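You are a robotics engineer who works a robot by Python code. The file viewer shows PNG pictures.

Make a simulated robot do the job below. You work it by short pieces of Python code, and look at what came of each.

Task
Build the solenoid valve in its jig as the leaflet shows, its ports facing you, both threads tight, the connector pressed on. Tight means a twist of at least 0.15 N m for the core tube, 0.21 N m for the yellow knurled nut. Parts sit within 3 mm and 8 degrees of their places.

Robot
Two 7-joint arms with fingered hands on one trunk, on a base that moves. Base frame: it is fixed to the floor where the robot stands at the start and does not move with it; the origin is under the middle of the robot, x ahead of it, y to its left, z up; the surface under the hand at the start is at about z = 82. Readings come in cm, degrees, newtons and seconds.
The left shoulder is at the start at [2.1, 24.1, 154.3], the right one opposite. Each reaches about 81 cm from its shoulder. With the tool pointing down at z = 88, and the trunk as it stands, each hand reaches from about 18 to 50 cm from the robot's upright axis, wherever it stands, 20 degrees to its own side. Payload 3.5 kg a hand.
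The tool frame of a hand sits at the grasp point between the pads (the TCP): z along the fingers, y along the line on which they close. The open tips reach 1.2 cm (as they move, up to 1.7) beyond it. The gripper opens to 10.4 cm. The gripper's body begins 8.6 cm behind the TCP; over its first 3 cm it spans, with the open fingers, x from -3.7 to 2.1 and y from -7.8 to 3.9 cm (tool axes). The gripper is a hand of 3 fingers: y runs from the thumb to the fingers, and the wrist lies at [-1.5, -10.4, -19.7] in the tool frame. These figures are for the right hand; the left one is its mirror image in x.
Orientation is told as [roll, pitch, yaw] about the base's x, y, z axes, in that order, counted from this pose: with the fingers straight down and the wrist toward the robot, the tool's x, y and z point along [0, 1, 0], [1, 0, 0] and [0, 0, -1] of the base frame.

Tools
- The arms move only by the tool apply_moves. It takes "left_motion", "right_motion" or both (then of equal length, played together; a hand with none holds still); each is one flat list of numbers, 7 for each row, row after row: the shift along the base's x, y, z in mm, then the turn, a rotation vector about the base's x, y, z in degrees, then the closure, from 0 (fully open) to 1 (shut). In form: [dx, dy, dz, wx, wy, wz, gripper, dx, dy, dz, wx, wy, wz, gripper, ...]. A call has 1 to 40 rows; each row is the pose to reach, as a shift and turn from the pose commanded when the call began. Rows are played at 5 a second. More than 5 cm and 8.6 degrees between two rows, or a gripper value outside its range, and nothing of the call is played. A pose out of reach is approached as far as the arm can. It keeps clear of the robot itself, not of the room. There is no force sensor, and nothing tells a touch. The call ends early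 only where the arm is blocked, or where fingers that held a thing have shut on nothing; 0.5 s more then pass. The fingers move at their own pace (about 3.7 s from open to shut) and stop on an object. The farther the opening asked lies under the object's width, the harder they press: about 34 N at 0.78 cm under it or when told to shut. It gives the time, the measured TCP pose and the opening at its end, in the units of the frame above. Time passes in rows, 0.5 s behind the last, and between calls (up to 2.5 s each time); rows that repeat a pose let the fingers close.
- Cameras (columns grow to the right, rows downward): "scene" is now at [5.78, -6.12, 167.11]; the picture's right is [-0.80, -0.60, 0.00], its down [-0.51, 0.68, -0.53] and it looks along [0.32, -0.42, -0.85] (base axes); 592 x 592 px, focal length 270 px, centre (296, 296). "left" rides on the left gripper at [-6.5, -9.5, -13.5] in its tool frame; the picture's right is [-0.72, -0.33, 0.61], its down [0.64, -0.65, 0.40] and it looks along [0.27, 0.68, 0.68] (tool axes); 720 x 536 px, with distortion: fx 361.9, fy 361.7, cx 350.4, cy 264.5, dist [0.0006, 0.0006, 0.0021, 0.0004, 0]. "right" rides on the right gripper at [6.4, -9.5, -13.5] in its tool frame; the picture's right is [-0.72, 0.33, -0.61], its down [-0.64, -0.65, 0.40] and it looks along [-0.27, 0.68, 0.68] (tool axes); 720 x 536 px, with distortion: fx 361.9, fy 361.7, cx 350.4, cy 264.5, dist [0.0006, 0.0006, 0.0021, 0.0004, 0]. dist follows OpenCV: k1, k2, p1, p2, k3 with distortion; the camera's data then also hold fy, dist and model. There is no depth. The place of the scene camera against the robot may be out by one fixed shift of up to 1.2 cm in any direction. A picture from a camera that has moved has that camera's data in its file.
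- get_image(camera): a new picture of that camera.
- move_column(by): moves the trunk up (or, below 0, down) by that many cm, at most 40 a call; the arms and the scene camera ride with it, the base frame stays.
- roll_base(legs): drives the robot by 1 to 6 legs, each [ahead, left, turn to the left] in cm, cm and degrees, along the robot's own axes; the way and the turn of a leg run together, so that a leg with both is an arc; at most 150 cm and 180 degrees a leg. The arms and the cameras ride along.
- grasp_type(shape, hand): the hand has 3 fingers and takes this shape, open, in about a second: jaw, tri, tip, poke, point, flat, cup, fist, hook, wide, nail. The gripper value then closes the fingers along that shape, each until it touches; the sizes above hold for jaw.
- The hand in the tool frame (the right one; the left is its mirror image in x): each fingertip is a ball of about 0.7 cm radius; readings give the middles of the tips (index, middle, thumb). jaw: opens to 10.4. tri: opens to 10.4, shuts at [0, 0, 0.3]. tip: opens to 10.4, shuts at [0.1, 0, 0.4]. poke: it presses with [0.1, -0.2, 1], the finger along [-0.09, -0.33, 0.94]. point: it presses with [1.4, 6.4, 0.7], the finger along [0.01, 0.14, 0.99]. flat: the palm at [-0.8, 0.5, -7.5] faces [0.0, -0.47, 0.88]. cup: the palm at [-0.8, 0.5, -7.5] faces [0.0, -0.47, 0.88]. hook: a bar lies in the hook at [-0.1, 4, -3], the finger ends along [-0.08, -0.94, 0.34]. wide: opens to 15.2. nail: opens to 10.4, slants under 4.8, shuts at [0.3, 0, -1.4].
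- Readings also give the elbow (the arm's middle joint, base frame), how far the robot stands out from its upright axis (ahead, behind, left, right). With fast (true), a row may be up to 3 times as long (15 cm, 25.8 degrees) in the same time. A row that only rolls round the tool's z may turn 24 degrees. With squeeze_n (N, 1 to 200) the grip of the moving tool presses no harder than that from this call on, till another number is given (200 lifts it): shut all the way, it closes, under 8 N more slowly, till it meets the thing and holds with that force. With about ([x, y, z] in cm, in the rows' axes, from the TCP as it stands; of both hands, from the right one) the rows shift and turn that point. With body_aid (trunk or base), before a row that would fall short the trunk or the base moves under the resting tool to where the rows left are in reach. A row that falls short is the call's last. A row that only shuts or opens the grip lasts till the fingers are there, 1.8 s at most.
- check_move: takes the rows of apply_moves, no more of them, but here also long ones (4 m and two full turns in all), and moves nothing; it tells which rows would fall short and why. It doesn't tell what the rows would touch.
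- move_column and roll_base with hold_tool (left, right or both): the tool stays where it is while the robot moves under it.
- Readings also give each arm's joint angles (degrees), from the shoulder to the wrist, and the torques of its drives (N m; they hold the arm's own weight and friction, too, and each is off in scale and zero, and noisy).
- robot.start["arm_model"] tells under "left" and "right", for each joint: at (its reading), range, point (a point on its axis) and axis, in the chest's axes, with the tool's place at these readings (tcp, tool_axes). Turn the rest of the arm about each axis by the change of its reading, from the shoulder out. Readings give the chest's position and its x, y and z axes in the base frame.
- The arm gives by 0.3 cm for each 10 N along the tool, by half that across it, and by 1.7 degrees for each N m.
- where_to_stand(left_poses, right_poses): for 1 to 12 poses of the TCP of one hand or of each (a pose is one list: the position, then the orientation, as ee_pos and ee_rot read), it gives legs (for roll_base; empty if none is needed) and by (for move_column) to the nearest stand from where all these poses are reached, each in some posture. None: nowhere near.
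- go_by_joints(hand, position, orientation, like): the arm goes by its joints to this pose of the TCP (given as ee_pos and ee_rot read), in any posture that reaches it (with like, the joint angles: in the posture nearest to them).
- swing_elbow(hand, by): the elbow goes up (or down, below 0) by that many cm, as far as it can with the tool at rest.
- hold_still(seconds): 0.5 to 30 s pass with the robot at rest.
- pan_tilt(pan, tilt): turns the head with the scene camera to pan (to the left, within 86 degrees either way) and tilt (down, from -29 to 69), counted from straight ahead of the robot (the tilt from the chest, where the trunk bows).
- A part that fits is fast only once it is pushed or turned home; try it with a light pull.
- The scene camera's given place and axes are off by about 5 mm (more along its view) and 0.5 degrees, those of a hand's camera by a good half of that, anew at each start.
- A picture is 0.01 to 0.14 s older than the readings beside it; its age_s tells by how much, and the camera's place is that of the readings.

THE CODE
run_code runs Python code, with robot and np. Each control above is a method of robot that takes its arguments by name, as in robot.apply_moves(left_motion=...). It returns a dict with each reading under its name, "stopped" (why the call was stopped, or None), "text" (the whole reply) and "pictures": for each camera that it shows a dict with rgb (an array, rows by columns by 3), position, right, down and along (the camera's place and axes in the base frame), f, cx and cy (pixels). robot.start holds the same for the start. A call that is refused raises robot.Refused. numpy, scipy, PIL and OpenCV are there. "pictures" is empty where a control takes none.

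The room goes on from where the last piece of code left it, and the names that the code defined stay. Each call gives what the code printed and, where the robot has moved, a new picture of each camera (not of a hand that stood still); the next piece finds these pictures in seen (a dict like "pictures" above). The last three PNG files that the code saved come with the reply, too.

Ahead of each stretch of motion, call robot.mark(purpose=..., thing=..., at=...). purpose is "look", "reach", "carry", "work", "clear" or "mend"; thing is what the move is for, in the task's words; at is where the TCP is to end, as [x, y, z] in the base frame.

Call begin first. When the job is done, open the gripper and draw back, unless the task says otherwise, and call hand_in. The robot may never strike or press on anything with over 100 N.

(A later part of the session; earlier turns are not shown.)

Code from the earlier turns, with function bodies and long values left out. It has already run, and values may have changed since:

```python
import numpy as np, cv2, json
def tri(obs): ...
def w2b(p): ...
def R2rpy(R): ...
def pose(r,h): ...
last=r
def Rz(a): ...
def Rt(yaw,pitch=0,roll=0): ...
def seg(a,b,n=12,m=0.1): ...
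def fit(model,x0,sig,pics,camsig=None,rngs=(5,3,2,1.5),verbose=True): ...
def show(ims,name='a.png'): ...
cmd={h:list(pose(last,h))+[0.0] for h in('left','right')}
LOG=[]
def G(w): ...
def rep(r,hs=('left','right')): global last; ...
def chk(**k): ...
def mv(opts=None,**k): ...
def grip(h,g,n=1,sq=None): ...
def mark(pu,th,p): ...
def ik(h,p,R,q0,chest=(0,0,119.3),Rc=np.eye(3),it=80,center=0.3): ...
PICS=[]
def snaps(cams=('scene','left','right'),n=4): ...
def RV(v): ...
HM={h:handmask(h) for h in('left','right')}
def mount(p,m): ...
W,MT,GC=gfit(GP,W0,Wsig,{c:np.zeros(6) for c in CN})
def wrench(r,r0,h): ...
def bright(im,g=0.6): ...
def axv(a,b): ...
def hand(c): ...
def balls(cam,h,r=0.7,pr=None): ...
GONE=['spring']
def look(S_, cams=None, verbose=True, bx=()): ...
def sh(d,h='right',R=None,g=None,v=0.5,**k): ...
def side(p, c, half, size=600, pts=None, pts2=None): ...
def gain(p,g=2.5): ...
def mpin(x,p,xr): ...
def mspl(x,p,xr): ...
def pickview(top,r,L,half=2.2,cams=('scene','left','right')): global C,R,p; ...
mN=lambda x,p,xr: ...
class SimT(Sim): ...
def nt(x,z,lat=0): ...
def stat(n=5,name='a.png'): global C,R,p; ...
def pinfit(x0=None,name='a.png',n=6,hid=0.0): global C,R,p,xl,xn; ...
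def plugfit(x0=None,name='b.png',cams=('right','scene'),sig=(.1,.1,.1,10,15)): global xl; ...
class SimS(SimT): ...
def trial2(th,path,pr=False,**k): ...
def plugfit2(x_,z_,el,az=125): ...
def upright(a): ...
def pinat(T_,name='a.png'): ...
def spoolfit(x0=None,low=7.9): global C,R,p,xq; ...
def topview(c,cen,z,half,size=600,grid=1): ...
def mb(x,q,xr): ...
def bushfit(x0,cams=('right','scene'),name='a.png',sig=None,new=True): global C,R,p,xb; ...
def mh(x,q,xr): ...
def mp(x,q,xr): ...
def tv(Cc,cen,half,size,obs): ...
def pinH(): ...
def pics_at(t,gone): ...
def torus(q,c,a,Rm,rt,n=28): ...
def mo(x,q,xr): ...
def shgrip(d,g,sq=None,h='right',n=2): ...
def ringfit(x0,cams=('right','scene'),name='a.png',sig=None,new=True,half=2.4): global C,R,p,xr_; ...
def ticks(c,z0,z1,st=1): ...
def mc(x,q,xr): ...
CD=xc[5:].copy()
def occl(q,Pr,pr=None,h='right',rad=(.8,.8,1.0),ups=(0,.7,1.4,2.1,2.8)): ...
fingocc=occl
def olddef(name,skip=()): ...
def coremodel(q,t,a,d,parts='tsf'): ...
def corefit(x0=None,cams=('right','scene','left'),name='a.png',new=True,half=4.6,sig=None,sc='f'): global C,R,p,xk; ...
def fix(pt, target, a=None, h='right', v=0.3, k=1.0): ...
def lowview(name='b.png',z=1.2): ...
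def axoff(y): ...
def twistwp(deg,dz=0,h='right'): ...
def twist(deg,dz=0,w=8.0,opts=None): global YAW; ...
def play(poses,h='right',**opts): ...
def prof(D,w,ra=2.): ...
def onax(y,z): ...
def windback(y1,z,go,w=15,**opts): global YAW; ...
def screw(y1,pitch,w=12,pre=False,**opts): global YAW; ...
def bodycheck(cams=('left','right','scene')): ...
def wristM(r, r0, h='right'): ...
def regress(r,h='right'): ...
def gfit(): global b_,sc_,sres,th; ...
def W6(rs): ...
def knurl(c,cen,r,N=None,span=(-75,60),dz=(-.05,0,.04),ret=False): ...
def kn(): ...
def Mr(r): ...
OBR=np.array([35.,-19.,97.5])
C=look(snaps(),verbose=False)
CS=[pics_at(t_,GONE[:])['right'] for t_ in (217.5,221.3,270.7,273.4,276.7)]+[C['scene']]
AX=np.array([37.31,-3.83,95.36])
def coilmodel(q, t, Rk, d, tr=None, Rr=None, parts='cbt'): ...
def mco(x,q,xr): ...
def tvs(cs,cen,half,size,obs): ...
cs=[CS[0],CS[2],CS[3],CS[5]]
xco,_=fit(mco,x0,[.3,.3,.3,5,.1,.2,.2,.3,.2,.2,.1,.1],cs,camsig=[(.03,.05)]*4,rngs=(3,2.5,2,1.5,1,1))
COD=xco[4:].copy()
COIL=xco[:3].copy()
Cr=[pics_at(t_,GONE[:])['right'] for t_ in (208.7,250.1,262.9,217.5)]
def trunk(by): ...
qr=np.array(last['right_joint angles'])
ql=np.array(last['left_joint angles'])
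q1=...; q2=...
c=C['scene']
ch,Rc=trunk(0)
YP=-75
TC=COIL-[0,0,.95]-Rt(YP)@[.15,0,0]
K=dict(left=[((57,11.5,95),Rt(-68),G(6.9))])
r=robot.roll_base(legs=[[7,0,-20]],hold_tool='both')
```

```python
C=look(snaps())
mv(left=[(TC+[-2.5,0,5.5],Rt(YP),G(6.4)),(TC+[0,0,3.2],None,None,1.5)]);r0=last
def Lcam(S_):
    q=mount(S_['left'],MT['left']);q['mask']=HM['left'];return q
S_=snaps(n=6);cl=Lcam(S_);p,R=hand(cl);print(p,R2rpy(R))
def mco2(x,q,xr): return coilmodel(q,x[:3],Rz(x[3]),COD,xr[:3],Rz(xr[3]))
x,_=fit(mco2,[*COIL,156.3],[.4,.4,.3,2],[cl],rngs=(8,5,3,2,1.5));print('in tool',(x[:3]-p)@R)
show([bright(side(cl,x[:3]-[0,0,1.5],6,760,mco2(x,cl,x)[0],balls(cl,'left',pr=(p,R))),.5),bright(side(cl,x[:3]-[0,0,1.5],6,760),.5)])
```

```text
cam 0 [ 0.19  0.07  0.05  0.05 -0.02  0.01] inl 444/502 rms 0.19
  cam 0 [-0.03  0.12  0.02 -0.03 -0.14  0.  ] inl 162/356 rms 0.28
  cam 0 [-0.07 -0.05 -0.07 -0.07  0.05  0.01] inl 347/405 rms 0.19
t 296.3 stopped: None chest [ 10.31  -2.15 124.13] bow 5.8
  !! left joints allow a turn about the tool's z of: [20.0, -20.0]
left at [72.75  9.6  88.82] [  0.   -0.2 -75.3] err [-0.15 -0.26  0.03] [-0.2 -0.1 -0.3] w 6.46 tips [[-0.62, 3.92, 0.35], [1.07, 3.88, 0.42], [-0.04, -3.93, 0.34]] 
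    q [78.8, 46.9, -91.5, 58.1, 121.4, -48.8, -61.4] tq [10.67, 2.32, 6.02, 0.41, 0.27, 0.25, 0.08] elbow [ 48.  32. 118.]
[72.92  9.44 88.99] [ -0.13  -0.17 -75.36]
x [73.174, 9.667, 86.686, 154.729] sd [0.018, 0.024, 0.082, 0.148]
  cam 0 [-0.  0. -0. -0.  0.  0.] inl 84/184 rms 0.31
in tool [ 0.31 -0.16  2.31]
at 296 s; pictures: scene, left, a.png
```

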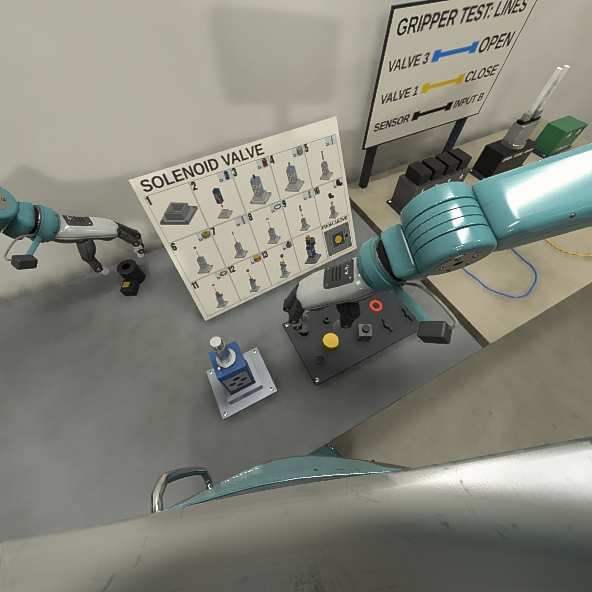

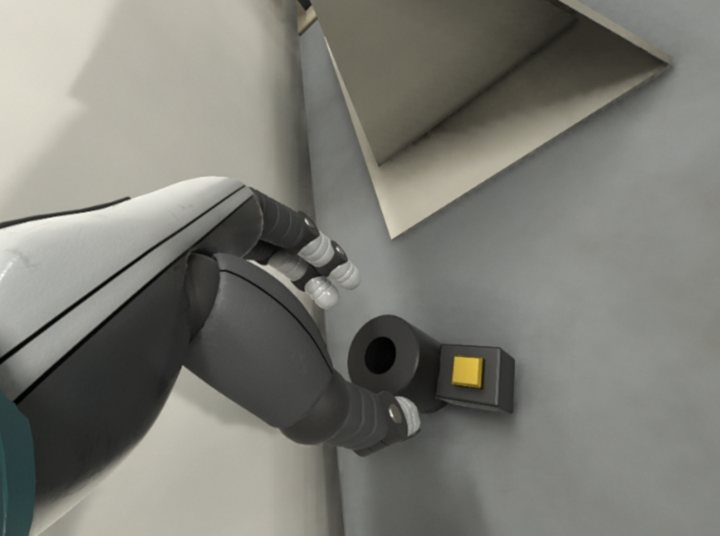

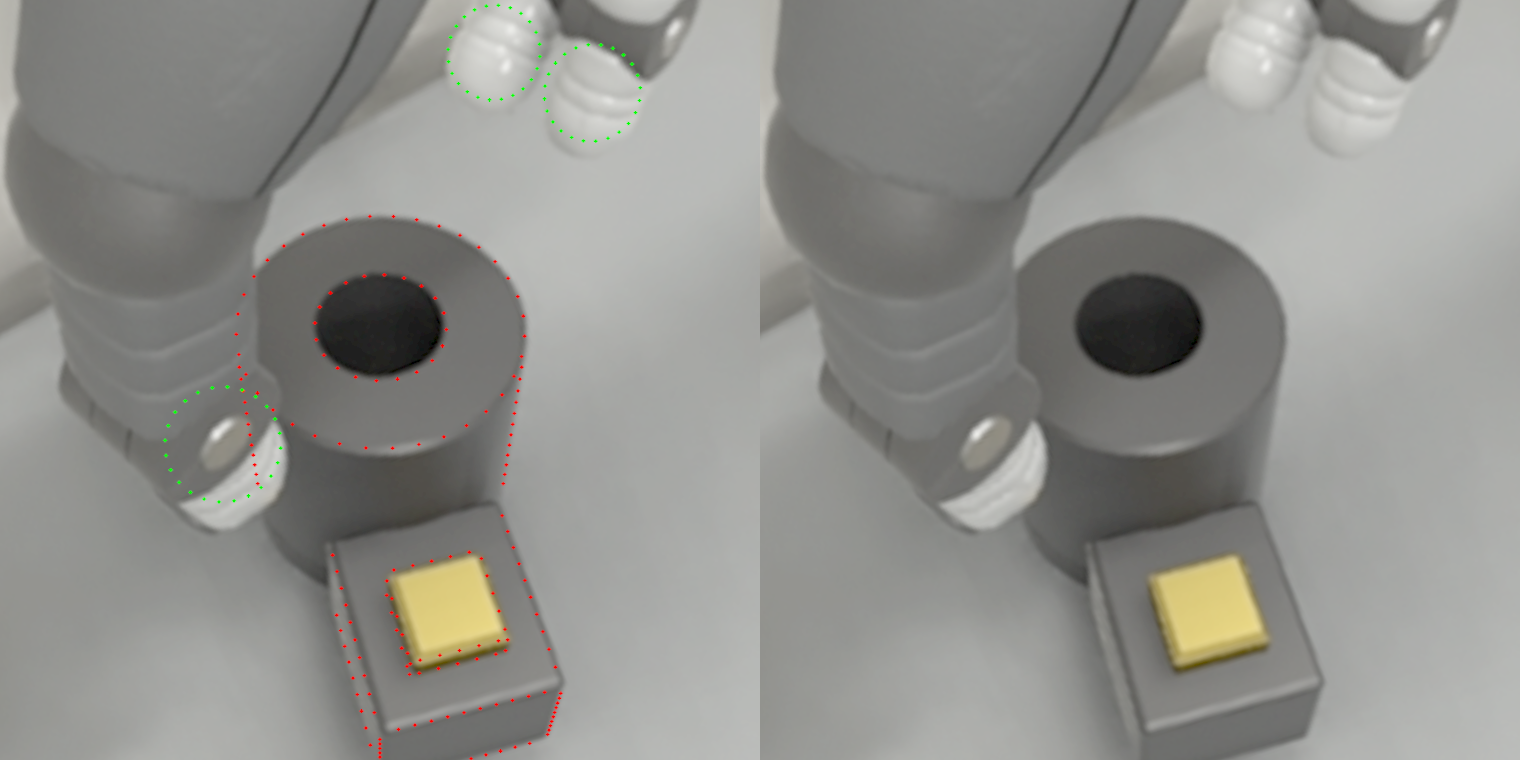

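```python
def mco3(x,q,xr):
    P_,T_=mco(x,q,xr)
    if q['cam']=='left':
        ok=fingocc(q,mco(xr,q,xr)[0],h='left',rad=(.8,.8,1.3),ups=(0,.7,1.4,2.1,2.8,3.5,4.2));return P_[ok],T_[ok]
    return P_,T_
cl.pop('mask',None)
xco,cc=fit(mco3,xco,[.3,.3,.3,5,.1,.2,.2,.3,.2,.2,.1,.1],cs+[cl],camsig=[(.03,.05)]*4+[(.3,.1)],rngs=(5,3,2,1.5,1,1))
COD=xco[4:].copy();p,R=hand(cc[-1]);e=(xco[:3]-p)@R;print('in tool',e)
d=R@(e-[.13,.05,-1.15]);print(d)
sh(d,h='left',v=1.0);r0=last
grip('left',1.,sq=25);print(wrench(last,r0,'left'))
def coilfit(x0=None,cams=('left',),name='a.png',new=True,half=5,sig=None,loc=True):
    global C,p,R,xq
    if new:
        S_=snaps(n=6);C=look(S_,verbose=False)
        if not loc: C['left']=mount(S_['left'],MT['left']);C['left'].pop('mask',None)
        p,R=hand(C['left'])
    def geo(x): return p+R@x[:3],R@RV([x[3],x[4],0])@Rt(0).T@Rz(x[5])
    def m(x,q,xr):
        P_,T_=coilmodel(q,*geo(x),COD,*geo(xr));ok=fingocc(q,coilmodel(q,*geo(xr),COD)[0],h='left',rad=(.8,.8,1.2),ups=(0,.7,1.4,2.1,2.8,3.5,4.2));return P_[ok],T_[ok]
    xq,_=fit(m,xq if x0 is None else x0,sig or [.2,.2,.2,3,3,3],[C[k] for k in cams],rngs=(5,3,2,1.5,1),verbose=False)
    t,Rk=geo(xq);a=Rk[:,2];print('in tool',xq,'| top',t,'top-AX',t-AX,'axis',np.degrees(a[:2]),'box dir %.1f'%np.degrees(np.arctan2(Rk[1,0],Rk[0,0])),'bottom-AX',t-COD[1]*a-AX,'F',wrench(last,r0,'left'))
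    show([bright(side(C[k],t-3*a,half,520,m(xq,C[k],xq)[0],seg(AX,AX+[0,0,9],20)[0]),.55) for k in ('left','scene','right')],name);return t,Rk
t,Rk=coilfit([.13,.05,-1.15,0,0,231],loc=False)
```

```text
x [73.009, 9.882, 86.562, 155.294, 2.158, 4.74, 2.736, 5.122, 2.245, 3.74, 1.378, 0.489] sd [0.119, 0.045, 0.078, 0.154, 0.009, 0.026, 0.017, 0.021, 0.023, 0.023, 0.018, 0.025]
  cam 0 [-0.    0.   -0.01 -0.01  0.03  0.02] inl 148/184 rms 0.28
  cam 1 [-0.   -0.   -0.   -0.01  0.01 -0.  ] inl 142/184 rms 0.29
  cam 2 [ 0.01 -0.01  0.01 -0.   -0.02 -0.02] inl 125/184 rms 0.31
  cam 3 [ 0.    0.    0.01  0.01 -0.03  0.01] inl 166/184 rms 0.27
  cam 4 [-0.12  0.16 -0.21 -0.01 -0.    0.02] inl 132/163 rms 0.29
in tool [ 0.28 -0.23  2.22]
[ 0.07  0.29 -3.37]
t 297.9 stopped: None chest [ 10.31  -2.14 124.13] bow 5.8
  !! left joints allow a turn about the tool's z of: [20.0, -20.0]
left at [72.69 10.21 85.54] [  0.   -0.2 -75.3] err [-0.28  0.06  0.13] [-0.2 -0.1 -0.3] w 6.46 tips [[-0.62, 3.92, 0.35], [1.07, 3.88, 0.42], [-0.04, -3.93, 0.34]] 
    q [74.0, 44.4, -89.1, 52.5, 122.8, -48.1, -66.8] tq [10.36, 1.97, 6.09, 0.28, 0.38, 0.17, 0.06] elbow [ 48.  31. 115.]
t 299.9 stopped: None chest [ 10.3   -2.16 124.13] bow 5.8
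  !! left joints allow a turn about the tool's z of: [20.0, -20.0]
left at [72.66 10.2  85.54] [  0.   -0.2 -75.3] err [-0.31  0.05  0.13] [-0.2 -0.1 -0.3] w 3.38 tips [[-0.6, 2.44, 0.4], [1.09, 2.56, 0.38], [-0.07, -2.47, 0.36]] 
    q [74.0, 44.4, -89.1, 52.5, 122.8, -48.1, -66.8] tq [11.08, 2.08, 6.05, 0.14, 0.3, 0.24, 0.07] elbow [ 48.  31. 115.]
[-0.3 -0.4 -0.5]
in tool [  0.2   -0.02  -1.17   0.94   0.01 232.1 ] | top [72.88 10.16 86.74] top-AX [35.57 13.99 -8.62] axis [ 0.2  -0.67] box dir 156.8 bottom-AX [ 35.55  14.05 -13.36] F [-0.3 -0.4 -0.5]
at 300 s; pictures: scene, left, a.png
```

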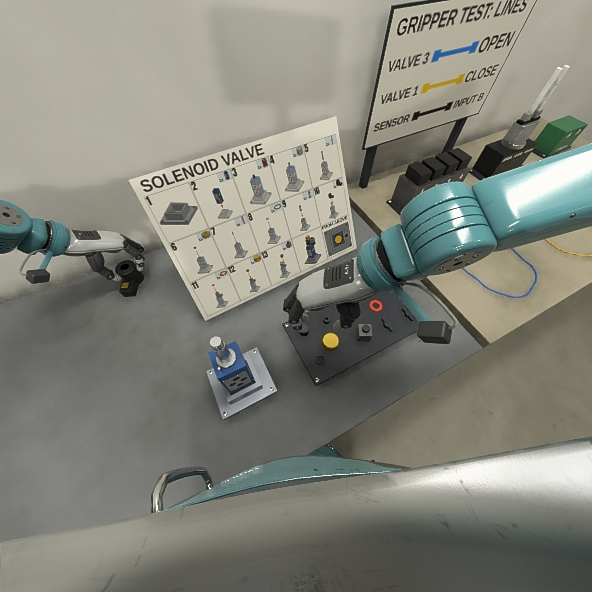

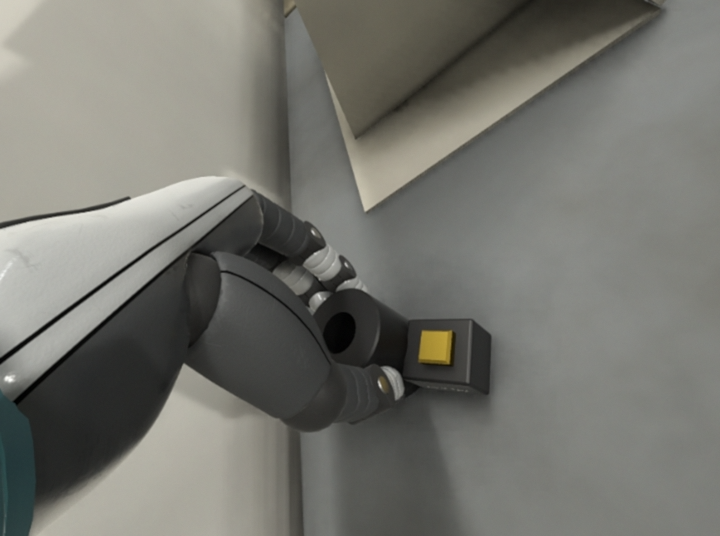

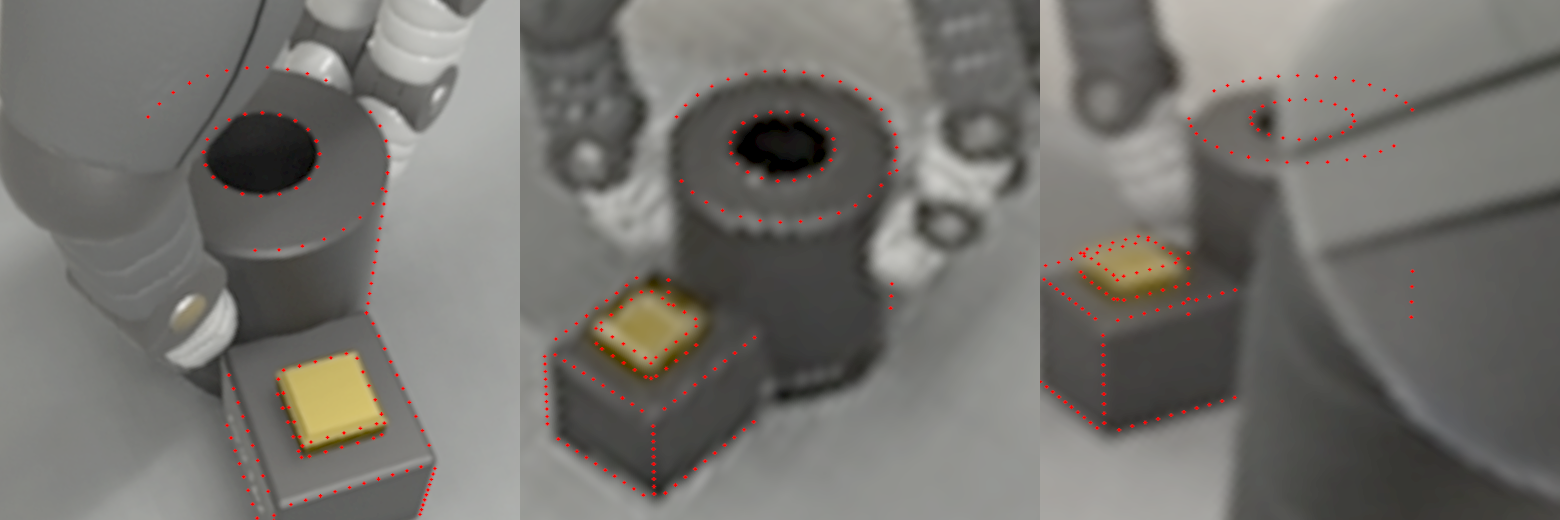

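```python
mark('carry','coil',AX+[0,0,4.2])
sh((-.3,0,2.0),h='left',v=.8)
t,Rk=coilfit(loc=False)
```

```text
t 301.5 stopped: None chest [ 10.34  -2.14 124.13] bow 5.8
  !! left joints allow a turn about the tool's z of: [20.0, -20.0]
left at [72.41 10.12 87.55] [  0.   -0.2 -75.3] err [-0.26 -0.04  0.14] [-0.2 -0.1 -0.3] w 3.29 tips [[-0.6, 2.44, 0.4], [1.09, 2.56, 0.38], [-0.07, -2.47, 0.36]] 
    q [76.3, 46.9, -89.5, 57.4, 120.7, -48.4, -62.7] tq [11.42, 2.46, 7.3, 0.54, 0.55, 0.28, 0.09] elbow [ 47.  32. 116.]
in tool [  0.18  -0.03  -1.12   0.52   0.87 231.94] | top [72.43 10.14 88.66] top-AX [35.12 13.97 -6.7 ] axis [-0.77 -0.49] box dir 156.6 bottom-AX [ 35.18  14.01 -11.44] F [-0.  -0.1 -2.7]
at 301 s; pictures: scene, left, a.png
```

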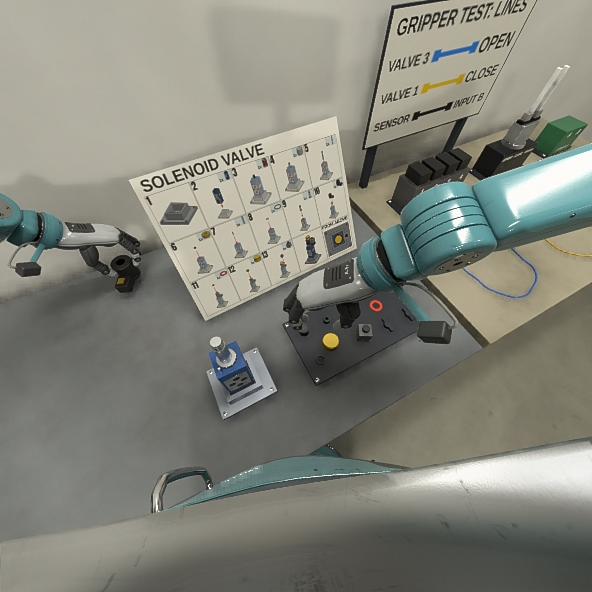

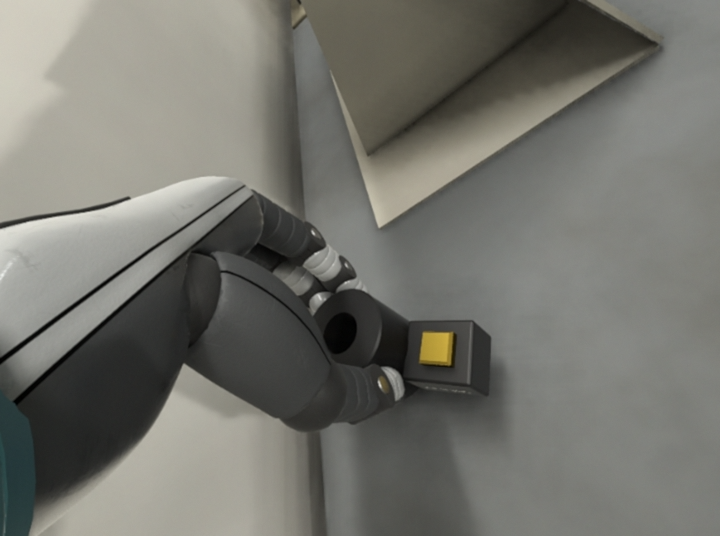

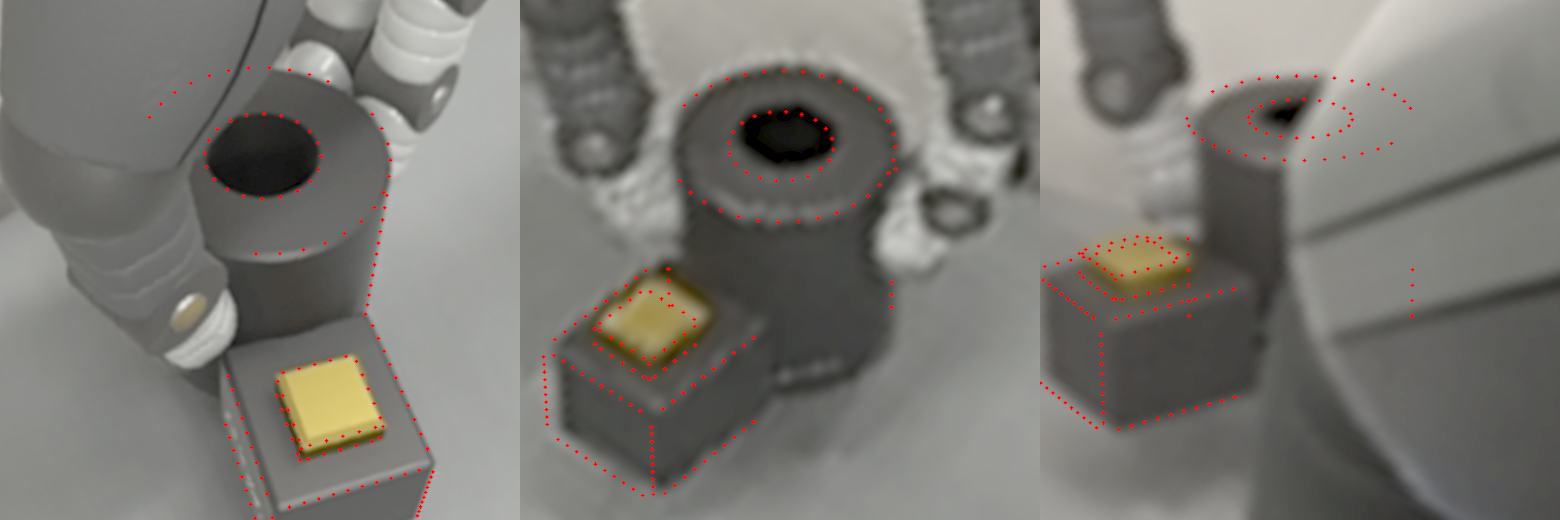

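```python
K=dict(left=[((69,10.5,93),Rt(-70),None),((52,8.5,104),Rt(-40),None)],v=2.8);chk(**K);mv(**K)
r=robot.roll_base(legs=[[-7,0,20]],hold_tool='both');rep(r);print(r['robot x, y, heading'],w2b([*r['robot x, y, heading'][:2],0]))
t,Rk=coilfit(cams=('left',));_=look(PICS[-1])
YC=-91.1-xq[5]+360
TC=AX+[0,0,7.03+.8+COD[1]]-Rt(YC)@xq[:3];print(YC,TC)
K=dict(left=[((42,0,108.3),Rt(15),None),(TC+[0,0,1.2],Rt(YC),None),(TC,None,None,.6)],v=2.5);chk(**K)
```

```text
12 rows: every row is in reach
left fingertips at the last pose, as now bent (base frame): [[42.6, -35.7, 103.7], [44.2, -35.1, 103.7], [41.0, -31.0, 103.8]]
t 304.3 stopped: None chest [ 10.34  -2.14 124.13] bow 5.8
  !! left joints allow a turn about the tool's z of: [220.0, -10.0]
left at [ 51.8    8.53 104.15] [  0.    0.  -40.2] err [-0.2   0.03  0.15] [ 0.   0.  -0.2] w 3.28 tips [[-0.6, 2.44, 0.4], [1.09, 2.56, 0.38], [-0.07, -2.47, 0.36]] 
    q [104.3, 77.1, -99.4, 141.3, 62.5, -62.1, 50.8] tq [6.01, -0.55, 7.88, 0.1, -0.47, 0.44, 0.11] elbow [ 39.  44. 125.]
t 307.7 stopped: None chest [  3.79   0.26 124.35] bow 5.7
left at [ 51.93   8.5  104.08] [ -0.   -0.1 -40.4] err [-0.07  0.    0.08] [-0.1 -0.1 -0.4] w 3.22 tips [[-0.6, 2.44, 0.4], [1.09, 2.56, 0.38], [-0.07, -2.47, 0.36]] 
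    q [101.5, 37.7, -98.0, 104.6, 73.8, -51.8, 33.4] tq [10.87, -0.17, 9.82, -0.44, -0.18, 0.72, 0.06] elbow [ 31.  41. 126.]
right at [ 34.96 -18.99  97.74] [ 0.2  0.3 54.6] err [-0.04  0.01  0.24] [-0.1  0.3 -0.4] w 4.15 tips [[0.83, 2.64, 0.43], [-0.87, 2.71, 0.43], [-0.14, -2.81, 0.22]] 
    q [107.8, 73.3, -120.1, 139.1, 67.1, -39.7, 18.3] tq [6.36, -2.59, 4.67, 0.84, -0.1, 0.72, -0.06] elbow [ 17. -52. 125.]
[-8.63, -20.01, -23.7] [0.1  0.21 0.  ]
in tool [  0.22  -0.04  -1.11   0.68   0.69 232.26] | top [ 52.12   8.68 105.27] top-AX [14.81 12.51  9.91] axis [-0.11 -0.84] box dir -168.2 bottom-AX [14.82 12.58  5.17] F [-3.   1.6 -2.5]
  cam 0 [-0.   -0.03  0.    0.01 -0.01  0.01] inl 393/457 rms 0.21
  cam 0 [ 0.1   0.21  0.02  0.05 -0.06  0.08] inl 83/337 rms 0.27
  cam 0 [-0.07 -0.05 -0.07 -0.08  0.05  0.01] inl 340/405 rms 0.20
36.64471844422832 [ 37.47  -3.98 106.82]
15 rows: every row is in reach
left fingertips at the last pose, as now bent (base frame): [[26.3, -38.9, 106.5], [26.1, -37.2, 106.5], [21.4, -39.4, 106.6]]
at 308 s; pictures: scene, left, a.png
```

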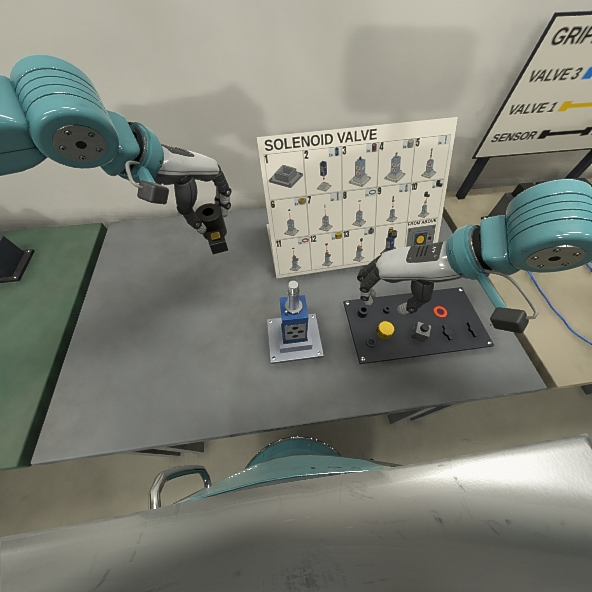

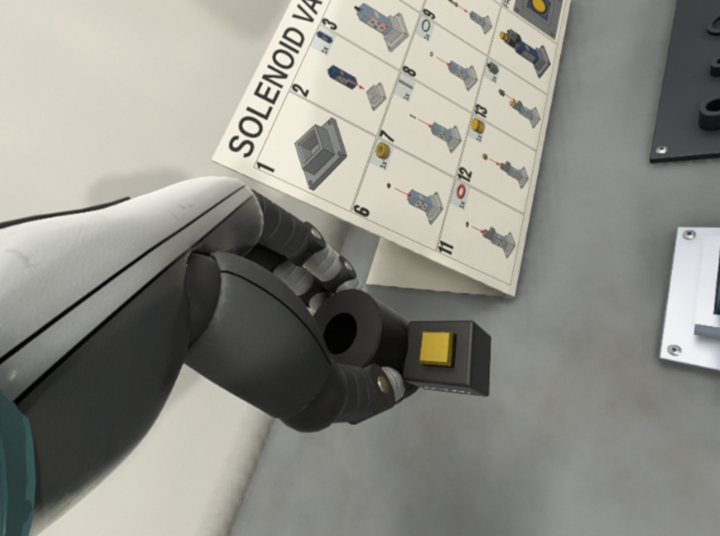

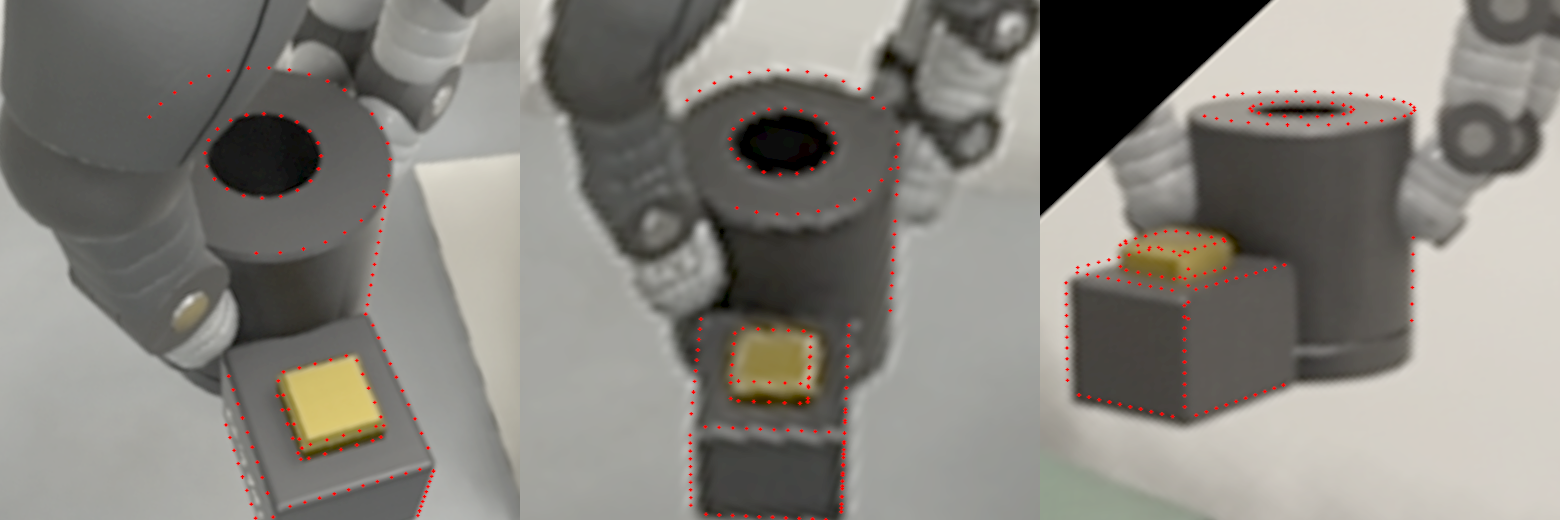

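```python
mv(**K);r0=last
t,Rk=coilfit(cams=('left','right'));_=look(PICS[-1])
def mct(x,q,xr): return coremodel(q,x[:3],axv(x[3],x[4]),CD)
xt,_=fit(mct,[*(AX+[0,0,7.03]),0,0],[.1,.1,.1,.5,.5],[pics_at(288.4,GONE[:])[k] for k in ('left','right','scene')],rngs=(2.5,2,1.5,1));TOP=xt[:3].copy();print(TOP-AX)
```

```text
t 311.0 stopped: None chest [  3.79   0.36 124.1 ] bow 5.8
  !! left joints allow a turn about the tool's z of: [290.0, -50.0]
left at [ 37.45  -4.17 106.96] [ 0.3 -0.3 35.9] err [-0.02 -0.19  0.14] [ 0.4 -0.1 -0.7] w 3.3 tips [[-0.6, 2.44, 0.4], [1.08, 2.67, 0.38], [0.05, -2.43, 0.34]] 
    q [111.4, -7.4, -96.2, 103.9, 81.7, -109.3, 143.3] tq [9.01, 1.92, 7.24, -0.91, -0.56, -0.48, 0.11] elbow [ 35.  18. 132.]
in tool [  0.19  -0.02  -1.1   -0.     2.65 231.29] | top [ 37.31  -3.87 108.01] top-AX [ 0.   -0.04 12.65] axis [ 1.42 -2.48] box dir -92.7 bottom-AX [-0.12  0.17  7.92] F [0. 0. 0.]
  cam 0 [ 0.05 -0.02 -0.02  0.    0.03 -0.  ] inl 358/456 rms 0.23
  cam 0 [ 0.03  0.09 -0.07  0.    0.06  0.01] inl 249/364 rms 0.20
  cam 0 [ 0.09  0.02 -0.05 -0.06 -0.03 -0.  ] inl 348/405 rms 0.20
x [37.308, -3.845, 102.388, 0.109, -0.132] sd [0.011, 0.012, 0.007, 0.148, 0.137]
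  cam 0 [-0. -0. -0.  0.  0. -0.] inl 100/118 rms 0.30
  cam 1 [-0. -0. -0. -0.  0. -0.] inl 110/118 rms 0.30
  cam 2 [ 0.  0.  0.  0. -0.  0.] inl 101/118 rms 0.29
[-0.   -0.01  7.03]
at 311 s; pictures: scene, left, a.png
```

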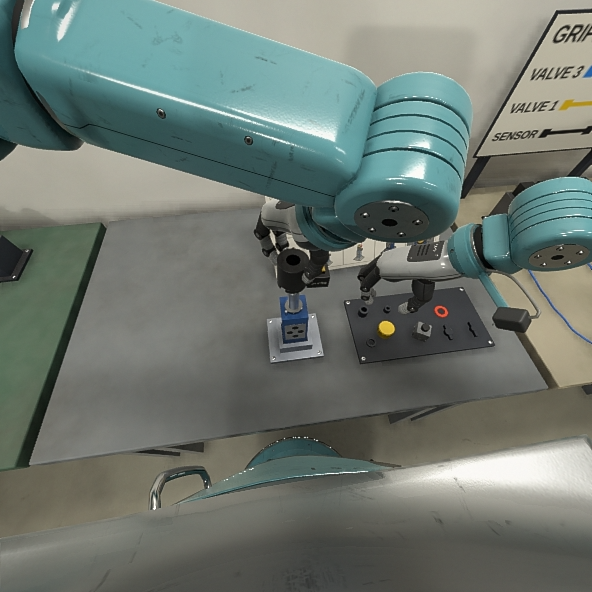

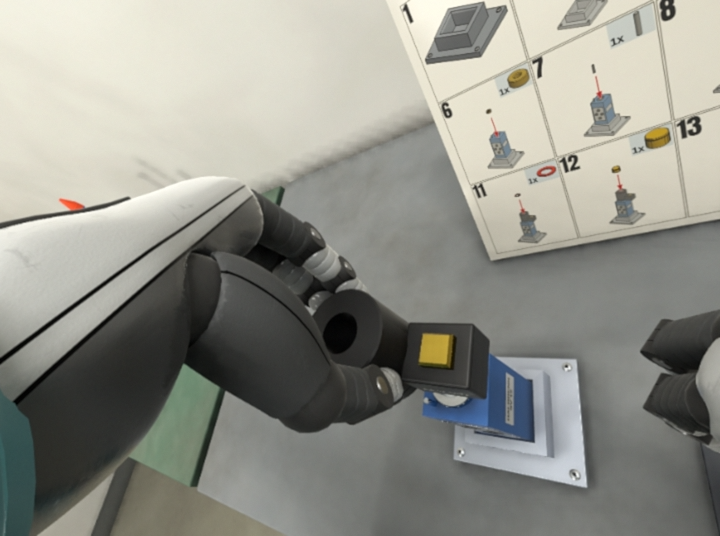

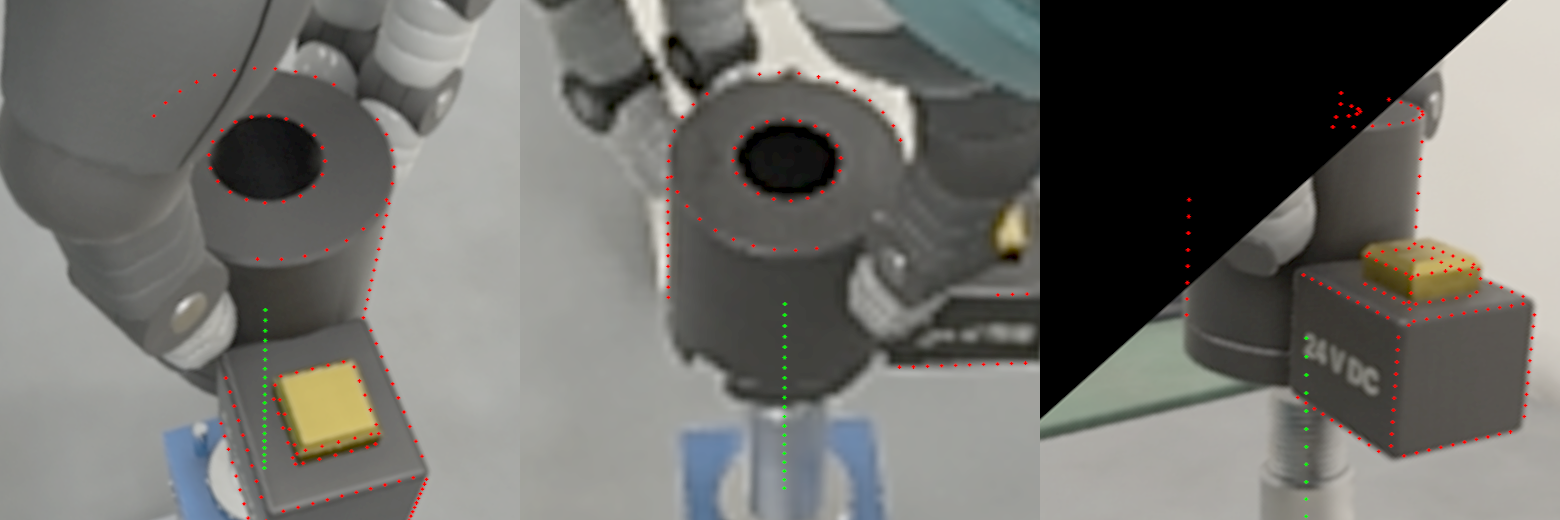

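```python
t,Rk=coilfit(cams=('left','right','scene'),new=False)
def fixL(zb,v=.3,dxy=(0,0)):
    dR=Rz(-91.1)@Rk.T;pt=t-COD[1]*Rk[:,2];new=np.array([TOP[0]+dxy[0],TOP[1]+dxy[1],AX[2]+zb])+dR@(p-pt)
    return mv(left=[(cmd['left'][0]+(new-p),dR@cmd['left'][1],None)],v=v,w=2)
fixL(7.2)
t,Rk=coilfit(cams=('left','right','scene'))
```

```text
in tool [  0.19  -0.02  -1.1   -0.02   2.72 231.33] | top [ 37.31  -3.87 108.02] top-AX [-0.   -0.04 12.66] axis [ 1.45 -2.54] box dir -92.6 bottom-AX [-0.12  0.17  7.92] F [0. 0. 0.]
t 312.3 stopped: None chest [  3.79   0.37 124.1 ] bow 5.8
  !! left joints allow a turn about the tool's z of: [300.0, -50.0]
left at [ 37.39  -4.06 106.34] [-2.7  0.2 37.7] err [-0.11 -0.06  0.22] [ 0.3  0.  -0.4] w 3.3 tips [[-0.6, 2.44, 0.4], [1.08, 2.67, 0.38], [0.05, -2.43, 0.34]] 
    q [110.4, -6.6, -96.6, 106.2, 80.1, -108.3, 147.6] tq [9.49, 1.98, 7.69, -0.96, -0.57, -0.43, 0.1] elbow [ 34.  18. 131.]
in tool [  0.18  -0.05  -1.15  -0.07   2.65 231.44] | top [ 37.15  -3.85 107.29] top-AX [-0.16 -0.02 11.93] axis [-0.12  0.13] box dir -91.0 bottom-AX [-0.15 -0.03  7.19] F [ 0.5  0.4 -1.1]
at 312 s; pictures: scene, left, a.png
```

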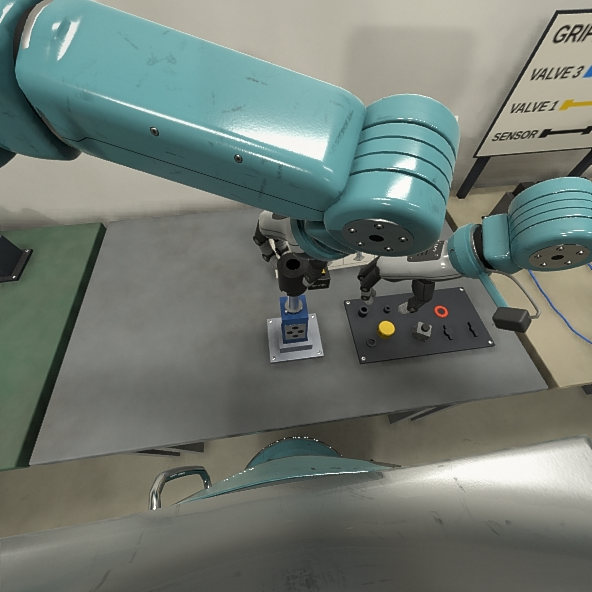

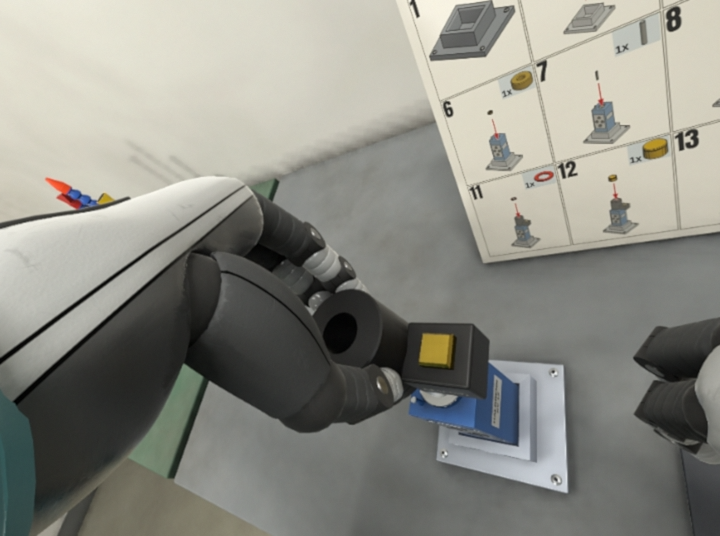

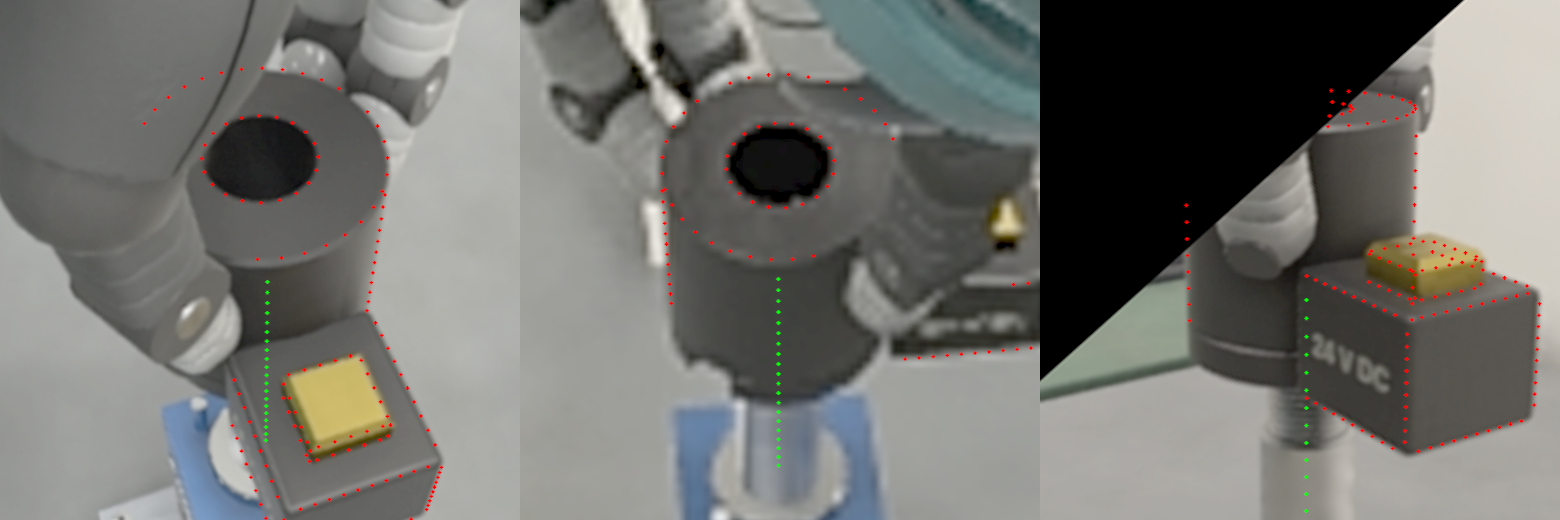

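```python
P=cmd['left'][0];r0=last
mv(left=[(P+[.11,.01,-.05],None,None,.12),(P+[.11,.01,-1.65],None,None,.35)],blend=.3)
t,Rk=coilfit(cams=('left','right','scene'))
```

```text
t 314.1 stopped: None chest [  3.79   0.37 124.1 ] bow 5.8
  !! left joints allow a turn about the tool's z of: [110.0, -30.0]
left at [ 37.57  -3.98 104.64] [-2.8  0.1 37.6] err [-0.04  0.01  0.17] [ 0.2 -0.1 -0.5] w 3.28 tips [[-0.52, 2.37, 0.4], [1.15, 2.48, 0.33], [-0.15, -2.51, 0.28]] 
    q [108.7, -6.7, -98.5, 106.3, 78.3, -107.3, 148.4] tq [9.03, 1.06, 7.38, -0.98, -0.56, -0.47, 0.09] elbow [ 34.  18. 130.]
in tool [  0.12  -0.04  -1.1   -0.18   3.03 233.21] | top [ 37.37  -3.82 105.71] top-AX [ 0.06  0.01 10.35] axis [ 0.04 -0.18] box dir -89.2 bottom-AX [0.05 0.03 5.61] F [-0.  -0.1  0.4]
at 314 s; pictures: scene, left, a.png
```

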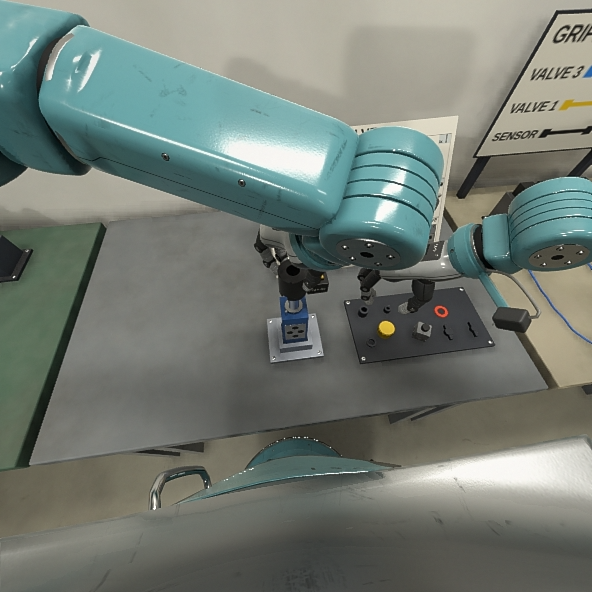

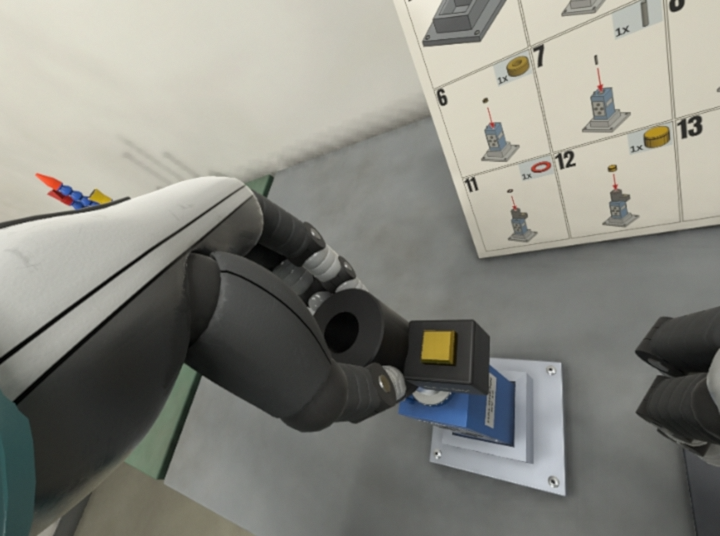

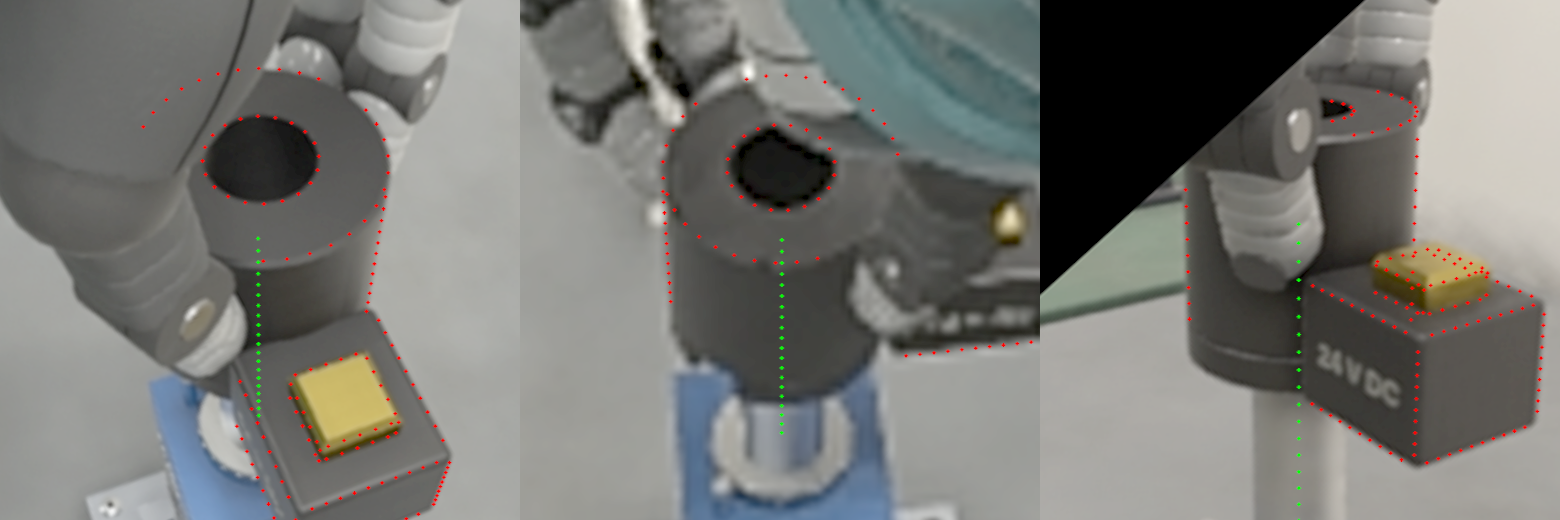

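```python
P=cmd['left'][0]
mv(left=[(P+[-.03,-.03,-.1],Rz(-1.5)@cmd['left'][1],None,.12),(P+[-.03,-.03,-.5],None,None,.15),(P+[-.03,-.03,-1.6],None,None,.35)],blend=.3,w=1.5)
t,Rk=coilfit(cams=('left','right'))
```

```text
t 316.2 stopped: None chest [  3.71   0.26 124.33] bow 5.7
  !! left joints allow a turn about the tool's z of: [110.0, -30.0]
left at [ 37.4   -4.01 102.85] [-2.8  0.1 36.3] err [-0.18  0.01 -0.02] [ 0.2 -0.1 -0.3] w 3.16 tips [[-0.67, 2.4, 0.45], [1.07, 2.54, 0.26], [0.04, -2.53, 0.3]] 
    q [104.0, -6.4, -98.9, 106.6, 73.5, -108.4, 147.6] tq [9.26, 1.08, 7.34, -0.45, -0.67, -0.51, 0.13] elbow [ 35.  18. 128.]
in tool [  0.09  -0.07  -1.13  -0.02   2.54 231.27] | top [ 37.34  -3.87 104.04] top-AX [ 0.03 -0.04  8.68] axis [-0.08  0.25] box dir -92.4 bottom-AX [ 0.03 -0.06  3.93] F [ 0.3  0.1 -1.1]
at 316 s; pictures: scene, left, a.png
```

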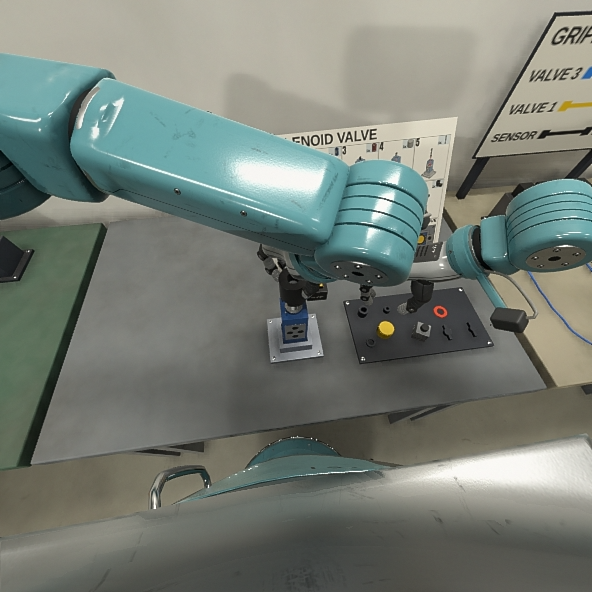

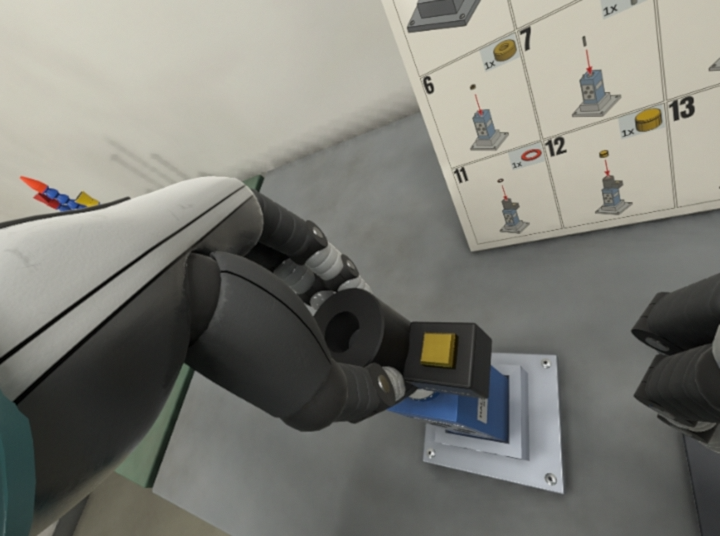

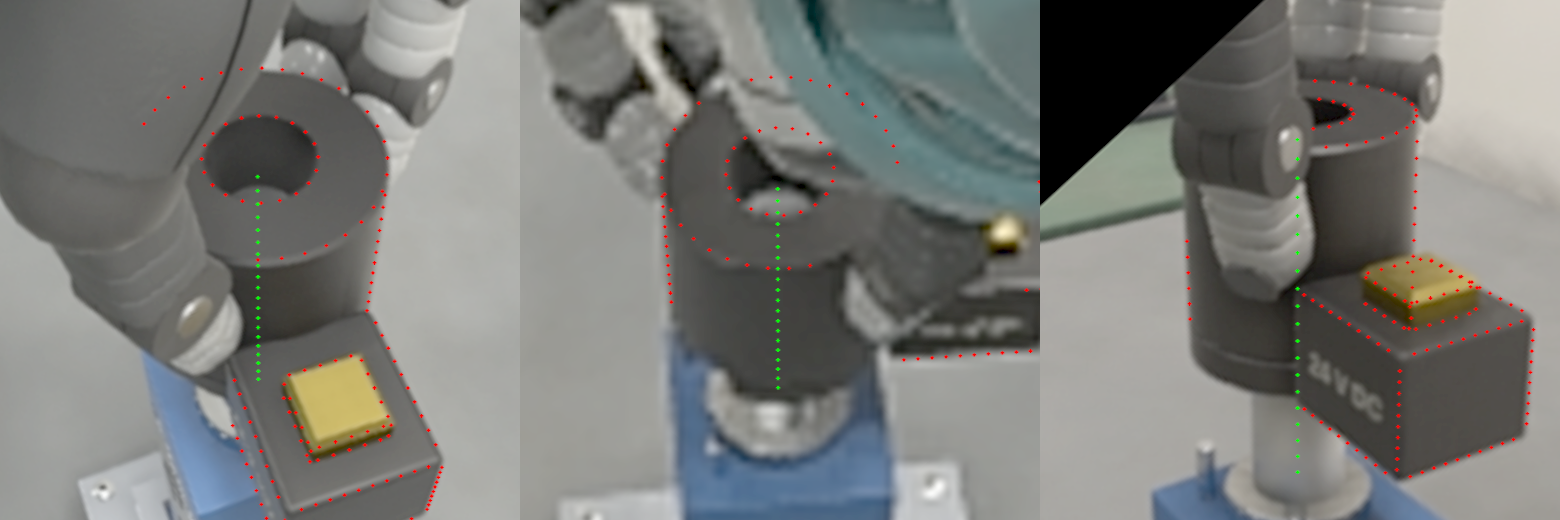

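```python
P=cmd['left'][0];r0=last
K=dict(left=[(P+[-.01,.01,-2.4],Rz(1.2)@cmd['left'][1],None,.5),(P+[-.01,.01,-3.2],None,None,.2)],blend=.3);chk(**K);mv(**K)
t,Rk=coilfit(cams=('left','right'));lowview('b.png')
```

```text
11 rows: every row is in reach
left fingertips at the last pose, as now bent (base frame): [[26.4, -39.0, 99.4], [26.2, -37.3, 99.4], [21.5, -39.5, 99.5]]
t 318.7 stopped: None chest [  3.69   0.32 124.47] bow 5.7
  !! left joints allow a turn about the tool's z of: [110.0, -30.0]
left at [37.45 -4.09 99.87] [-2.7  0.1 37.2] err [-0.13 -0.08  0.2 ] [ 0.3 -0.1 -0.6] w 3.2 tips [[-0.58, 2.39, 0.42], [1.11, 2.48, 0.37], [-0.14, -2.52, 0.27]] 
    q [95.1, -6.6, -98.5, 105.1, 65.7, -112.4, 147.1] tq [9.08, -0.8, 7.93, -0.05, -0.74, -0.09, 0.16] elbow [ 35.  18. 124.]
in tool [  0.07  -0.09  -1.17  -0.4    2.45 233.27] | top [ 37.3   -3.92 100.99] top-AX [-0.01 -0.09  5.63] axis [-0.34 -0.06] box dir -89.4 bottom-AX [ 0.02 -0.08  0.89] F [ 1.4  2.4 -1.5]
at 319 s; pictures: scene, left, a.png, b.png
```

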